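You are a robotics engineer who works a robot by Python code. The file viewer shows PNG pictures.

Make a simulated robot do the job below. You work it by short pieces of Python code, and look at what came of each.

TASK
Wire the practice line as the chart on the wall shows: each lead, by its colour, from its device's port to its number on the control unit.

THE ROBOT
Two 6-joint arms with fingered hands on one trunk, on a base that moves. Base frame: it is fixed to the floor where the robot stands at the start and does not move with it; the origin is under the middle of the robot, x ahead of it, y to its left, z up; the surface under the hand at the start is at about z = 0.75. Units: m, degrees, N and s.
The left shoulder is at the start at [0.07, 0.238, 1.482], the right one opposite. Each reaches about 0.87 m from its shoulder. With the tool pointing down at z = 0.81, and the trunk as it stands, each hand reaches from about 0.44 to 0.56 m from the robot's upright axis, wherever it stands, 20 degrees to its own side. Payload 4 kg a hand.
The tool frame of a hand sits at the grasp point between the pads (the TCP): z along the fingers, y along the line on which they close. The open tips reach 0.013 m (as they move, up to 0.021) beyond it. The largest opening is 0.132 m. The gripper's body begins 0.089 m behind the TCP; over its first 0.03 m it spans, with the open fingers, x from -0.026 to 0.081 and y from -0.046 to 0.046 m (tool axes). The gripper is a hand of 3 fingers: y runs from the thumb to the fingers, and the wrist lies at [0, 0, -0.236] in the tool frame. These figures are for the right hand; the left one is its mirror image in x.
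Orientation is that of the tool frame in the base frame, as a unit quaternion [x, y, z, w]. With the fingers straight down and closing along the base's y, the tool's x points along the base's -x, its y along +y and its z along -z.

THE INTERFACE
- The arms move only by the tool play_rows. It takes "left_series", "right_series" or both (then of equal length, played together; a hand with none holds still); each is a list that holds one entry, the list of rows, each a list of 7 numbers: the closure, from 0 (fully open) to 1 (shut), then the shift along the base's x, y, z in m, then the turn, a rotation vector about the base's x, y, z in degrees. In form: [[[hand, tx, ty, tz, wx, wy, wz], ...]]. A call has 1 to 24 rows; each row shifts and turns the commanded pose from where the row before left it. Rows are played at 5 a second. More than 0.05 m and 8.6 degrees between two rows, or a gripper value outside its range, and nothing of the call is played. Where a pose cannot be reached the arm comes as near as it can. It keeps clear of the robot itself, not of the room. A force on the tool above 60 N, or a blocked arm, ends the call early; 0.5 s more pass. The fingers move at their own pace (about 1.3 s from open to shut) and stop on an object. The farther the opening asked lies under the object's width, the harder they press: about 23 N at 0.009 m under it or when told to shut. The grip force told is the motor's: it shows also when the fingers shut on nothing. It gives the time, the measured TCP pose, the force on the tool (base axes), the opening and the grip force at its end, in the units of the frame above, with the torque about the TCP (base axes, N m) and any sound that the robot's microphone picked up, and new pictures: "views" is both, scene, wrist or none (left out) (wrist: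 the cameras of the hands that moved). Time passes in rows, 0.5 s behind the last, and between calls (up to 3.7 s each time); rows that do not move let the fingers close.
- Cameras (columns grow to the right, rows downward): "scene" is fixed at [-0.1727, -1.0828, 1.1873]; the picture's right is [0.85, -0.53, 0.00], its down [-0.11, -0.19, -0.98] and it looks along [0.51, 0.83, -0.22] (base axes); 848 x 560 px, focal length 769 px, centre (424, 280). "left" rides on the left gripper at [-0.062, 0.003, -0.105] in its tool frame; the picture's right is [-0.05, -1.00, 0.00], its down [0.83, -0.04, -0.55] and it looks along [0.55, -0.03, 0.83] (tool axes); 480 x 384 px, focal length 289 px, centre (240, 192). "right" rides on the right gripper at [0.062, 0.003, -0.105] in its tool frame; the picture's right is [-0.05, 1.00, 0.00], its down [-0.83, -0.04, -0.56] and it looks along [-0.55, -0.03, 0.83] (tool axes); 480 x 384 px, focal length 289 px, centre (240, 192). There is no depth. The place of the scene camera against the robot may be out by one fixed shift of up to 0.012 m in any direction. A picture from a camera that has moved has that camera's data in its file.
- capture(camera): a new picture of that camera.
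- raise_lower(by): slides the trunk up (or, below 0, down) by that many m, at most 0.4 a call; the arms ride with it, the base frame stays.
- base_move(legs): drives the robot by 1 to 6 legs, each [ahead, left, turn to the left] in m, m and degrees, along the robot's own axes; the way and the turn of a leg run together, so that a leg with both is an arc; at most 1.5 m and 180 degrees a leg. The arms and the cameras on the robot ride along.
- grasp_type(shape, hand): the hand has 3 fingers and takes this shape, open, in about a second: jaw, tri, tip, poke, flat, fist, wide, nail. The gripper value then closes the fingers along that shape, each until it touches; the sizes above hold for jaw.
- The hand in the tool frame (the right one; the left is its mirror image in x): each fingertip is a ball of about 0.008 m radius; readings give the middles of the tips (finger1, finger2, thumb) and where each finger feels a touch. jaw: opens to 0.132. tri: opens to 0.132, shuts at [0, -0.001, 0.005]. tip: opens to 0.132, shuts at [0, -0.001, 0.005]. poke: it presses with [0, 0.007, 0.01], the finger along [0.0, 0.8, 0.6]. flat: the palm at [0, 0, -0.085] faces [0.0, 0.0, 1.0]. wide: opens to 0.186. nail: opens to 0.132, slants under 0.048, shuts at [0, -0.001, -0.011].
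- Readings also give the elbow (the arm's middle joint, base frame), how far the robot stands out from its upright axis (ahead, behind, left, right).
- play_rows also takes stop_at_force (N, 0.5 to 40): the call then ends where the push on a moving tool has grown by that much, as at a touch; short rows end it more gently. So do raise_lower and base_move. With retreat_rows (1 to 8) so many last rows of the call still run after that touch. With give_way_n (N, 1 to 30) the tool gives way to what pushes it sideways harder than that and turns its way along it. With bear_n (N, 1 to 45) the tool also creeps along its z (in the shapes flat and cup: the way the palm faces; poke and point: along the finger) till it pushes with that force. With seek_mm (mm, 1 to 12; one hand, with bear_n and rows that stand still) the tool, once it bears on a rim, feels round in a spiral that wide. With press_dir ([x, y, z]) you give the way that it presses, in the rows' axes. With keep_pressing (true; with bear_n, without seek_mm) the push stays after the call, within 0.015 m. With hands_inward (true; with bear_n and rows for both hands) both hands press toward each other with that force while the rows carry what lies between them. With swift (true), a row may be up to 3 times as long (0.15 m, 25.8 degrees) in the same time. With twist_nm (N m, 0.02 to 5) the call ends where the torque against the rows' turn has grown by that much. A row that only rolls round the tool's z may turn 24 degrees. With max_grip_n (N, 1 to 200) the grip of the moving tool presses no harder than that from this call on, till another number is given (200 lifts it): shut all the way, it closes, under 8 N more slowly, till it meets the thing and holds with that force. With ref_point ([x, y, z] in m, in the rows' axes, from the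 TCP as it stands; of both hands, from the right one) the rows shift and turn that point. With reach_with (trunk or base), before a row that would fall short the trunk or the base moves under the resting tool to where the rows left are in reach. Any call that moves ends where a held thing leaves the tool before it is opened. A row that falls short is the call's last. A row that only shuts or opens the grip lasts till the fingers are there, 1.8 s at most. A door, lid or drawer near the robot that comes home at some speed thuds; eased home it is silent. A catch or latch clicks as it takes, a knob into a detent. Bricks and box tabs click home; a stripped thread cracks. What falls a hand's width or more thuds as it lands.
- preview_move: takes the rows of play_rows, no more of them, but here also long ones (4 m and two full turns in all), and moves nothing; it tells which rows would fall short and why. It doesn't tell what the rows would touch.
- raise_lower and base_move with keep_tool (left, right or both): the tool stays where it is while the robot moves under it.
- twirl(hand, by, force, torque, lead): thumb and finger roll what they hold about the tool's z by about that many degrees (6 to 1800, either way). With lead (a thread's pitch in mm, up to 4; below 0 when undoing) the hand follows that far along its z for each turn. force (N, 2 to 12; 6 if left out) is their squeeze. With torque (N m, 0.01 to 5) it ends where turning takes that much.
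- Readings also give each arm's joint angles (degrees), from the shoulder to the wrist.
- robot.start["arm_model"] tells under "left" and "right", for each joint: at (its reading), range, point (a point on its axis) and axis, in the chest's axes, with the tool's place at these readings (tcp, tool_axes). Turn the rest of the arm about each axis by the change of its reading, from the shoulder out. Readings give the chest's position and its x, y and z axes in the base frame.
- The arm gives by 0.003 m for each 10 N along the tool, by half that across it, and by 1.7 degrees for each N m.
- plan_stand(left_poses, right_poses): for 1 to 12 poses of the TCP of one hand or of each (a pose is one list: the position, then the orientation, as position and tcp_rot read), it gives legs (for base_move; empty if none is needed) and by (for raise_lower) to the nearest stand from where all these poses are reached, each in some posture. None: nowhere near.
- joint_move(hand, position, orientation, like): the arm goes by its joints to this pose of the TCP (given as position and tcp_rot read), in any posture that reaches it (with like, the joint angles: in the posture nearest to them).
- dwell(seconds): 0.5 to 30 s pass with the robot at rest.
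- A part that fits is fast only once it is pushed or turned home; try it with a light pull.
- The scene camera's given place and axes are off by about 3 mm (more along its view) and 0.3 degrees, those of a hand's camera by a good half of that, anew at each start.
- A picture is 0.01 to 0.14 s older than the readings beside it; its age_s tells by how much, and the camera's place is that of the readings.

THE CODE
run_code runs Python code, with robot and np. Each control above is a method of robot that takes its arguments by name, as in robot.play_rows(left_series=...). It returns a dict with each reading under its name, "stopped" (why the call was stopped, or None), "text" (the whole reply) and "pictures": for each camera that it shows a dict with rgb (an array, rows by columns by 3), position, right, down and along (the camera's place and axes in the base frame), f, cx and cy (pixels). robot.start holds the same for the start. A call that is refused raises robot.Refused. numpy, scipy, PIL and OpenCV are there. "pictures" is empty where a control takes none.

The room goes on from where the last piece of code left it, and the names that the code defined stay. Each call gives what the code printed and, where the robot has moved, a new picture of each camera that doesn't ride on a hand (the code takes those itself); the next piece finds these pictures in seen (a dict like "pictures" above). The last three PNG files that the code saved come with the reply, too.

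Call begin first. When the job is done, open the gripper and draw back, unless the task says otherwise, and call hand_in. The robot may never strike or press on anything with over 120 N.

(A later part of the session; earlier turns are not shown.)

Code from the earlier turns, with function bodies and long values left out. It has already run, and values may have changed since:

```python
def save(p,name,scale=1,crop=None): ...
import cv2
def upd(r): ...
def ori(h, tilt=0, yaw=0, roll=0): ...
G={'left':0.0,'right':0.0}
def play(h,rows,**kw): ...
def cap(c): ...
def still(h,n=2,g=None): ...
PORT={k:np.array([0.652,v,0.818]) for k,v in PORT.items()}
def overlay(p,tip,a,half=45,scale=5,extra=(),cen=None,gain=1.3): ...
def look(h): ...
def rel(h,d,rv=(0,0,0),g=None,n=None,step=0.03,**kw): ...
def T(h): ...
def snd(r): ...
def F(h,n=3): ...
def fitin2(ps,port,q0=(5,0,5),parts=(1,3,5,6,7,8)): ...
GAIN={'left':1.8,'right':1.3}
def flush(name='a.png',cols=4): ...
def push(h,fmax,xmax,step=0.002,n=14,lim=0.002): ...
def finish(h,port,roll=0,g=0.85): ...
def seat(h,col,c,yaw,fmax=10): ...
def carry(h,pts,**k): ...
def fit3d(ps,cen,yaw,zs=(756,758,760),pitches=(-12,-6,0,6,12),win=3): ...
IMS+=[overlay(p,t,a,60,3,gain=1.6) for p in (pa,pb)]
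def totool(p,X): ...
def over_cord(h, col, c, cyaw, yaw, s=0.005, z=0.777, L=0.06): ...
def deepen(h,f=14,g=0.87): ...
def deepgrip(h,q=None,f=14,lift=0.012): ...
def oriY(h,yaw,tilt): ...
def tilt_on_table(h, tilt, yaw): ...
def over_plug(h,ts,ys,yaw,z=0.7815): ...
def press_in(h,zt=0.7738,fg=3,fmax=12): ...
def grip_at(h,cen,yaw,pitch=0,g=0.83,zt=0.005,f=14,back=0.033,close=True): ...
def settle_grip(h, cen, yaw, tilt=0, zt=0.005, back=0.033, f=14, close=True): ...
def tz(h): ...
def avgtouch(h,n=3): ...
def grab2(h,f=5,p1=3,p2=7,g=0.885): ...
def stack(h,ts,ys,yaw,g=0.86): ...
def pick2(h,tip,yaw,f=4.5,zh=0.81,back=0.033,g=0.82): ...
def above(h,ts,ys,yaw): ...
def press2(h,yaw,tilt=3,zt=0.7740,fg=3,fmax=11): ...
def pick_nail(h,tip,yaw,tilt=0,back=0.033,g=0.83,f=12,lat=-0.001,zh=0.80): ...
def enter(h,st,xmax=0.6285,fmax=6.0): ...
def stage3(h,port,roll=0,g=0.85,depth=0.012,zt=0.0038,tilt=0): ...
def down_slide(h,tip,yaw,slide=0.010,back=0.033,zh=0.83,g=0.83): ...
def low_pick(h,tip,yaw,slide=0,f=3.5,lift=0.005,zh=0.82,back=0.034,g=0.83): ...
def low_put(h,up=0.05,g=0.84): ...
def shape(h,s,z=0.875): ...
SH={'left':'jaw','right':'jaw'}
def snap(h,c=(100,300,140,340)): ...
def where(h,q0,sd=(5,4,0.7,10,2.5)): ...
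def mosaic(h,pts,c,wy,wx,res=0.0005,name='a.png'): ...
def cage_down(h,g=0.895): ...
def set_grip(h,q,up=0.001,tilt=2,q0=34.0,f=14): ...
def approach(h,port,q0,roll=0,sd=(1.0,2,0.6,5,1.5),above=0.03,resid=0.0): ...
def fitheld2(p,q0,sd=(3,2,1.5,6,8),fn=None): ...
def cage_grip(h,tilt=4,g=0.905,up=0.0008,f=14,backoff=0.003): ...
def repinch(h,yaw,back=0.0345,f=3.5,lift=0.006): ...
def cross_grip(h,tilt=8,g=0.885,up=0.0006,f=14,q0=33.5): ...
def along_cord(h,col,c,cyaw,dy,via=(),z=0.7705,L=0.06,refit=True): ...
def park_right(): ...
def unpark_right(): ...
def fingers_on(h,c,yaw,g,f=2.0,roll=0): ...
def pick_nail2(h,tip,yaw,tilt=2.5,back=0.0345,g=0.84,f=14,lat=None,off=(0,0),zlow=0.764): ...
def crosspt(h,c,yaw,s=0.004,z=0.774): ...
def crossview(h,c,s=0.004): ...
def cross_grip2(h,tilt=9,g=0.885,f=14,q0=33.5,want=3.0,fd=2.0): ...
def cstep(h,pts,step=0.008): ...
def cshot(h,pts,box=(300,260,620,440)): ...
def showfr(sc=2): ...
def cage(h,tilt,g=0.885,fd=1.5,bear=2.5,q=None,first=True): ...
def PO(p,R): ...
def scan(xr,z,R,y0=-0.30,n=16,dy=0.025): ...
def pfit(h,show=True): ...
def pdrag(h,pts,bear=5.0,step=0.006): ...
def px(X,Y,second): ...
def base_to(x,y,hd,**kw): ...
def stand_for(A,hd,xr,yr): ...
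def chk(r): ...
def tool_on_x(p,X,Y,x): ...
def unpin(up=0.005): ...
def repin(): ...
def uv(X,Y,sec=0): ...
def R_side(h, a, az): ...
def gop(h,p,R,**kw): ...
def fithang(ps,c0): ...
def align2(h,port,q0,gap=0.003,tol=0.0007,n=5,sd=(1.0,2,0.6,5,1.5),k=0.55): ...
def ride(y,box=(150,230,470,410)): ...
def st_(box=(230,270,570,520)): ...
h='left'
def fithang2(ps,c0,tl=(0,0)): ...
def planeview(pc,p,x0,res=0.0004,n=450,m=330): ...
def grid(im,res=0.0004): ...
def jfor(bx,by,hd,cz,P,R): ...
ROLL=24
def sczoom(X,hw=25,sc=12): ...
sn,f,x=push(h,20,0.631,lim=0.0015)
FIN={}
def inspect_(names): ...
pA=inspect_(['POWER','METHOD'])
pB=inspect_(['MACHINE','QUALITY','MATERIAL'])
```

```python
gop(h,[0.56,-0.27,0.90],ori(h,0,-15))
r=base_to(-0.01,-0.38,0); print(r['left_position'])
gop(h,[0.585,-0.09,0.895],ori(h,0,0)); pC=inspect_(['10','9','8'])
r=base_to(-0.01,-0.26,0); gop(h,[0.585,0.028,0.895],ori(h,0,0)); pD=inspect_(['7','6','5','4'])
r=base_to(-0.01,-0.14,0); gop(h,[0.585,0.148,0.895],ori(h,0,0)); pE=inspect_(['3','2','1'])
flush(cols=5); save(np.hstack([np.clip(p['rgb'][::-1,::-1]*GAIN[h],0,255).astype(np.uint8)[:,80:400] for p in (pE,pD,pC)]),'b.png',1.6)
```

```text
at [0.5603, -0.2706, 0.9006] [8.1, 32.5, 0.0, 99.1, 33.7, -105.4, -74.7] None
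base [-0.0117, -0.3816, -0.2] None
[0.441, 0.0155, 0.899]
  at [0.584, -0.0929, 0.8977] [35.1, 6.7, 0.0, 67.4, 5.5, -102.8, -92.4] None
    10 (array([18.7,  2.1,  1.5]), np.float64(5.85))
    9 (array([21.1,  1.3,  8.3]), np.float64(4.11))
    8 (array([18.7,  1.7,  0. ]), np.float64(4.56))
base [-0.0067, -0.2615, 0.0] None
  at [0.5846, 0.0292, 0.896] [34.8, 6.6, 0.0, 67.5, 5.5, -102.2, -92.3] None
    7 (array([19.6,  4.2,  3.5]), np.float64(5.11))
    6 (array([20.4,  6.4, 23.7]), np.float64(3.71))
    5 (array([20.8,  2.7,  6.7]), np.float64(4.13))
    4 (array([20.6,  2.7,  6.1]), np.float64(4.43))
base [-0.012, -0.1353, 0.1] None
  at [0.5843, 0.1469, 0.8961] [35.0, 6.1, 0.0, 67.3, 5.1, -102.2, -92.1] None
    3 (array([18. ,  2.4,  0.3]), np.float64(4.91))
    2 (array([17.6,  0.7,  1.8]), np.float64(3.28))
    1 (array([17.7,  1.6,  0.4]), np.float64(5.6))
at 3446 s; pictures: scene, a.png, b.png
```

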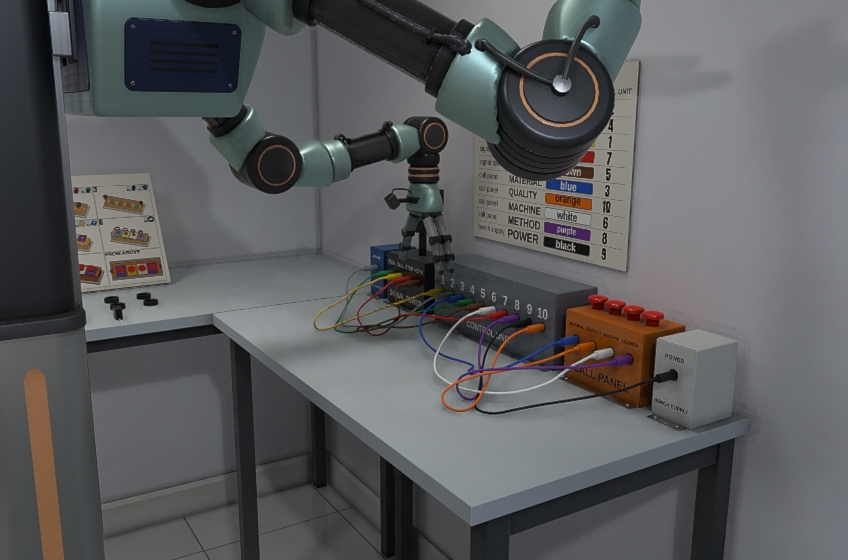

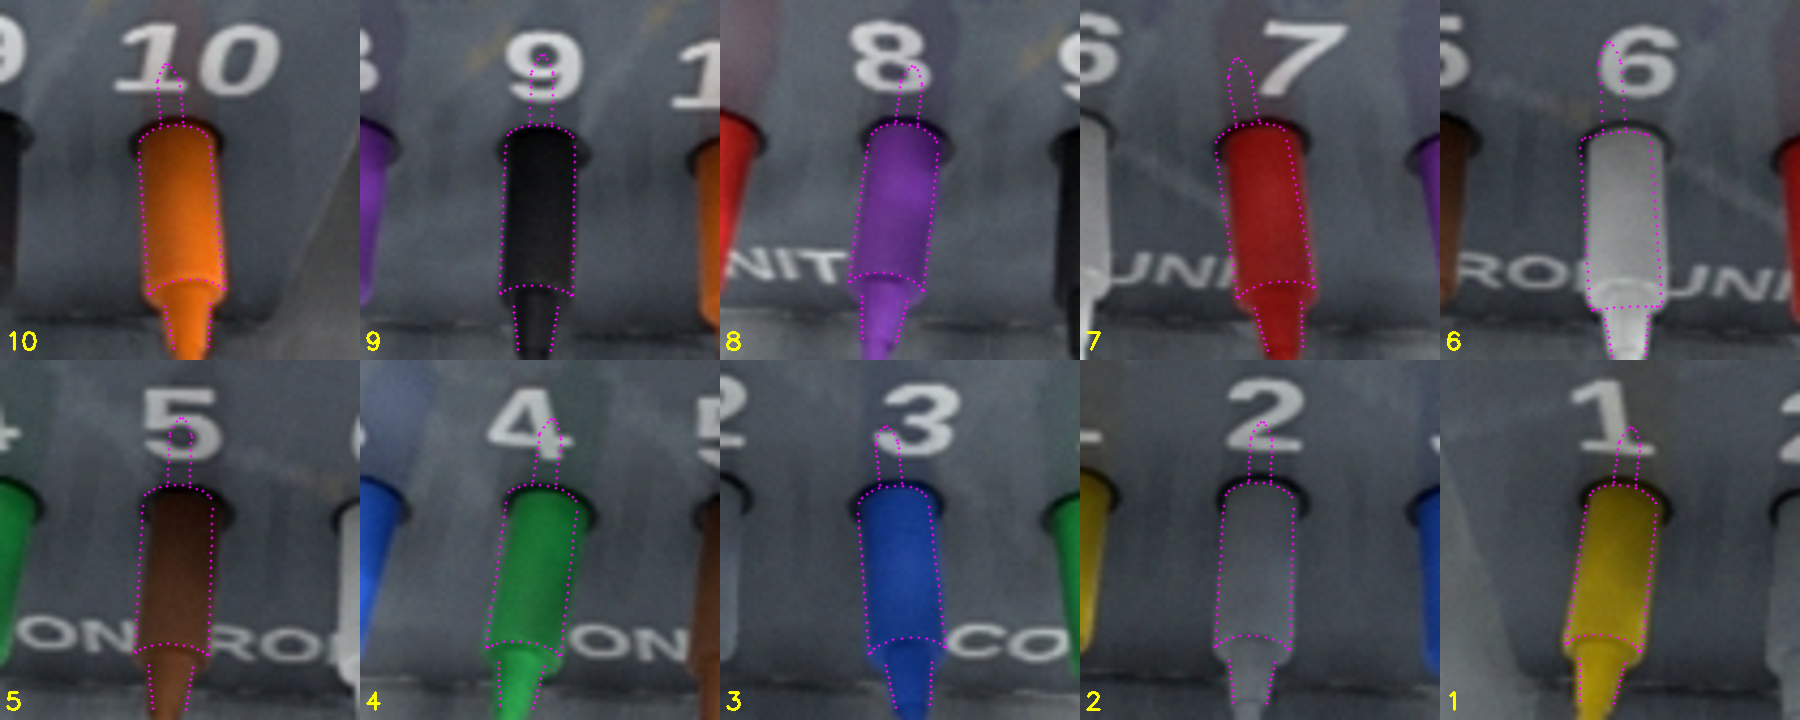

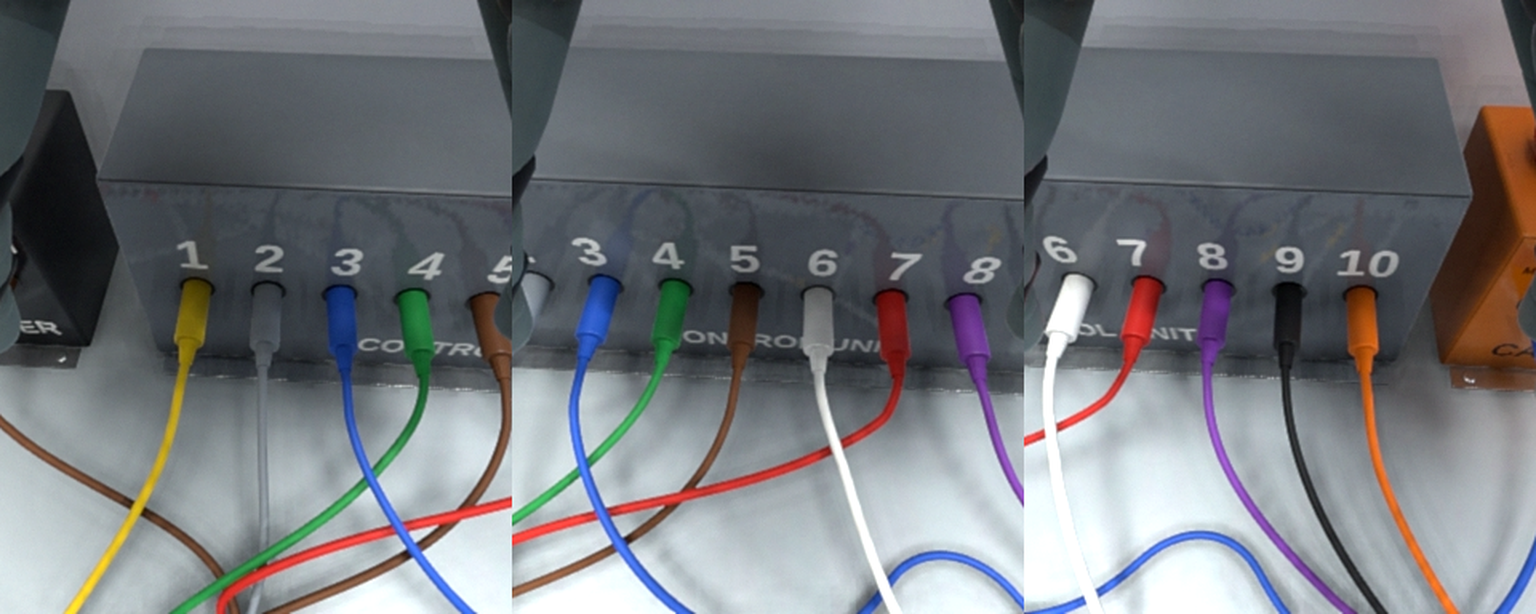

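```python
gop(h,[0.56,0.15,0.90],ori(h,0,0))
r=base_to(-0.01,0.02,0); gop(h,[0.58,0.312,0.897],ori(h,0,0)); pF=inspect_(['HORN','STOP','CALL'])
r=base_to(-0.01,0.13,0); gop(h,[0.58,0.43,0.897],ori(h,0,0)); pG=inspect_(['RUN','WEIGHT'])
flush(cols=5); save(np.hstack([np.clip(p['rgb'][::-1,::-1]*GAIN[h],0,255).astype(np.uint8)[:,60:420] for p in (pG,pF)]),'b.png',2)
```

```text
at [0.5618, 0.1512, 0.9013] [30.7, 7.1, 0.0, 75.0, 6.3, -105.6, -92.1] None
base [-0.0069, 0.0153, -0.1] None
  at [0.5794, 0.31, 0.898] [33.9, 7.4, 0.0, 69.5, 6.3, -103.4, -92.4] None
    HORN (array([20.7,  0.4,  2.7]), np.float64(4.7))
    STOP (array([20.9, -2.3,  2.8]), np.float64(5.63))
    CALL (array([19.9, -1.6,  0.5]), np.float64(5.83))
base [-0.0114, 0.1294, 0.1] None
  at [0.5806, 0.4299, 0.8972] [34.7, 7.8, 0.0, 67.9, 6.5, -102.7, -92.7] None
    RUN (array([18.9,  2.9,  2.1]), np.float64(4.71))
    WEIGHT (array([19. ,  1.3,  3.5]), np.float64(4.07))
at 3454 s; pictures: scene, a.png, b.png
```

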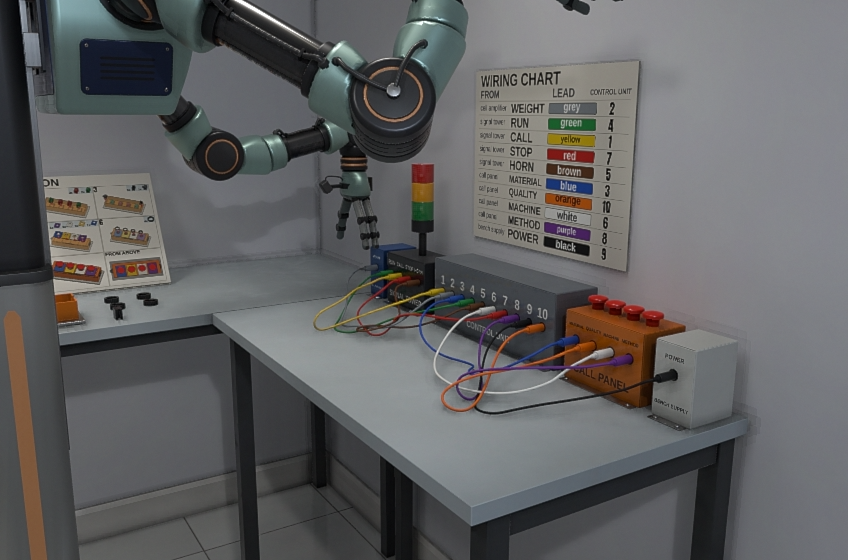

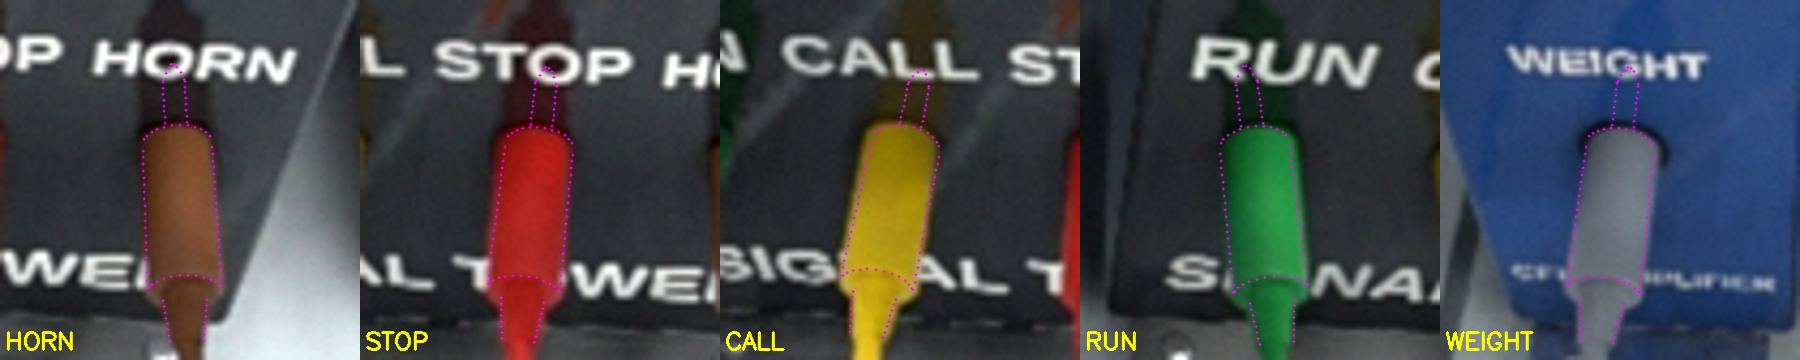

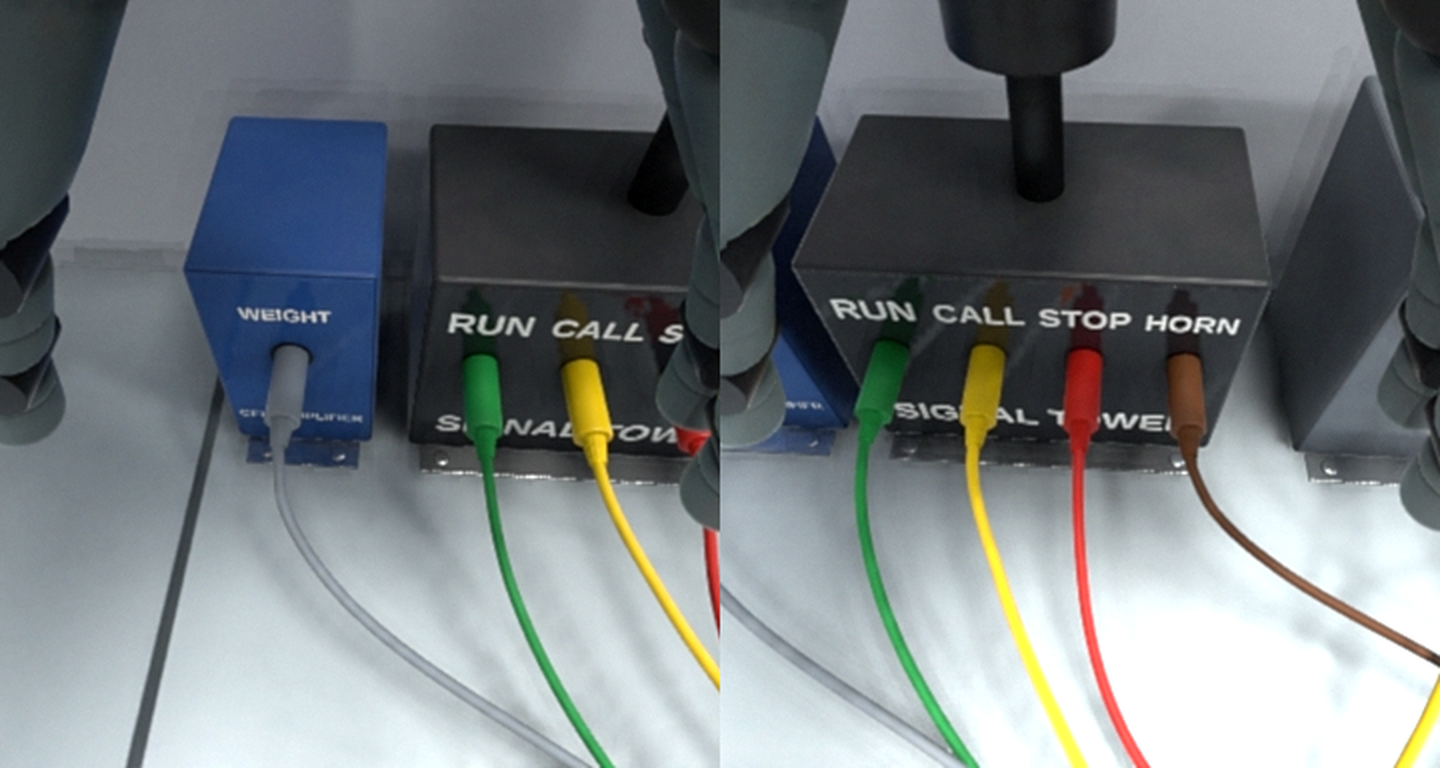

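```python
gop(h,[0.53,0.41,0.90],ori(h,0,0))
r=upd(robot.raise_lower(by=0.08))
play('right',[[0,0,0,0,0,0,0]]*4)
r=base_to(-0.30,0.0,0); r=upd(robot.dwell(seconds=10))
print(r['left_position'],r['right_position'],r['left_gripper_width'],r['right_gripper_width'],r['left_ft_force'],r['right_ft_force'],snd(r))
s_=cap('scene'); save(s_,'s.png',3,(290,230,750,440)); save(s_,'a.png',4,(465,55,650,275))
```

```text
at [0.5305, 0.4121, 0.901] [25.2, 6.7, 0.0, 83.8, 6.3, -108.8, -91.0] None
base [-0.2978, 0.0012, -0.1] None
[0.247, 0.2806, 0.9807] [0.3238, -0.3966, 1.4118] 0.1316 0.1317 [0.0, -0.2, -0.9] [-0.3, 0.0, 1.1] []
at 3471 s; pictures: scene, s.png, a.png
```

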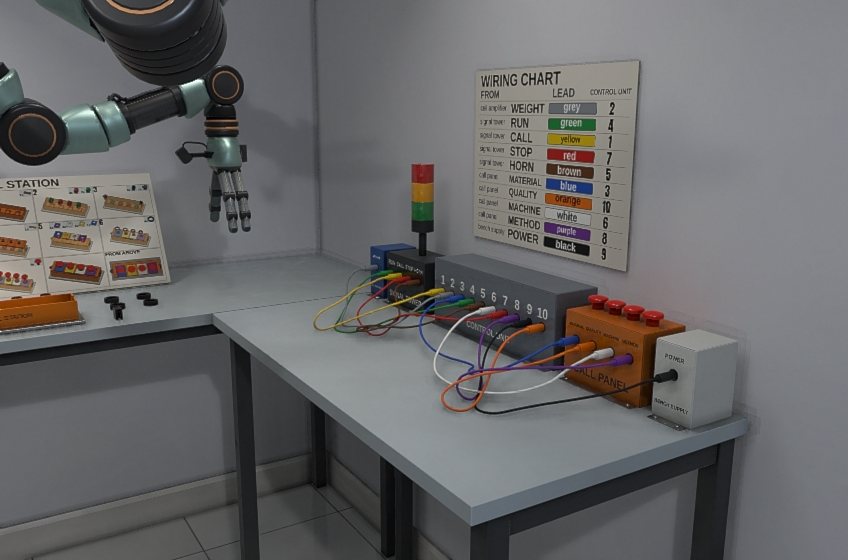

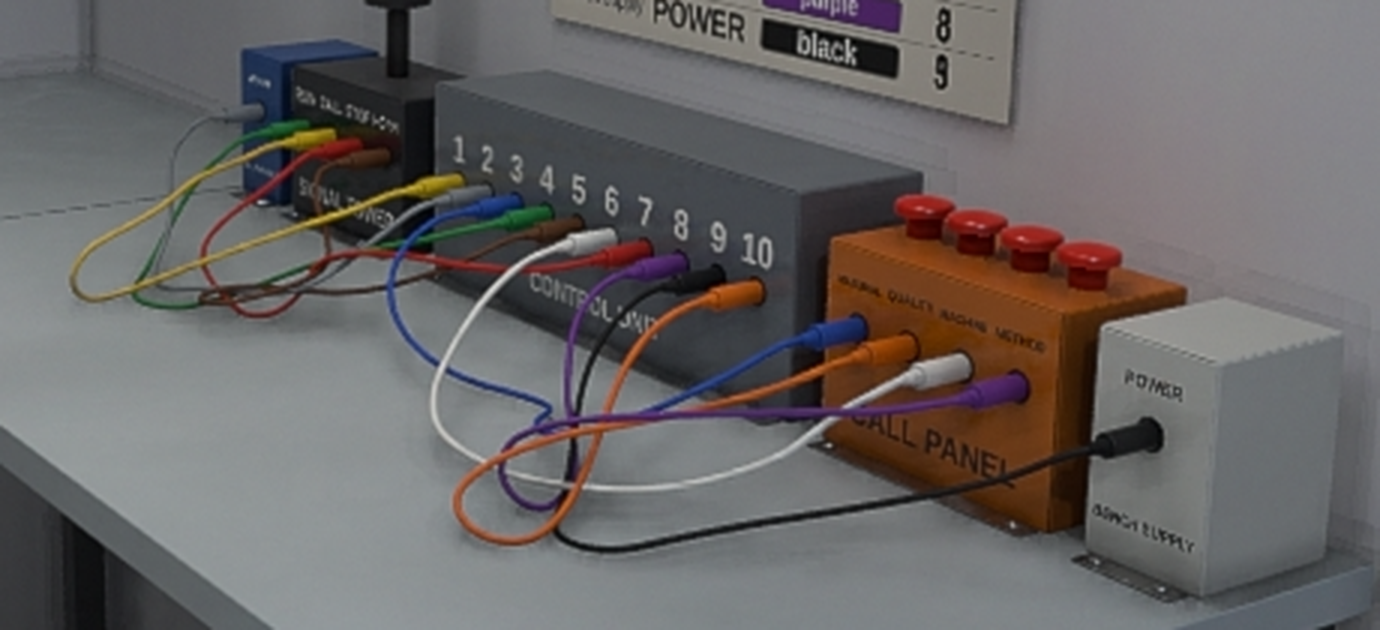

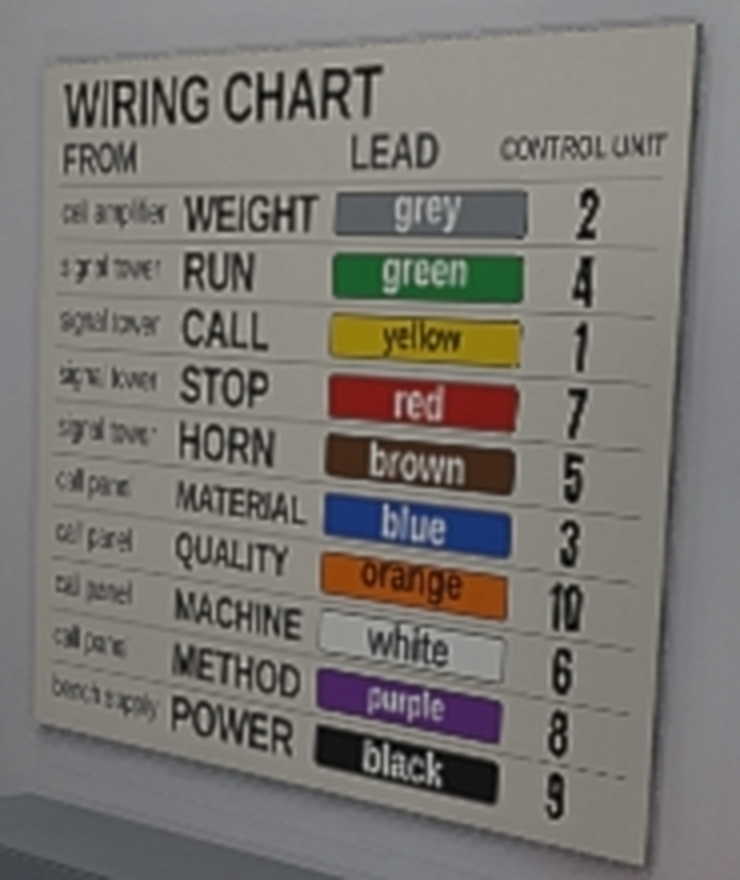

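Request:
hand_in()

```text
Handed in.
```

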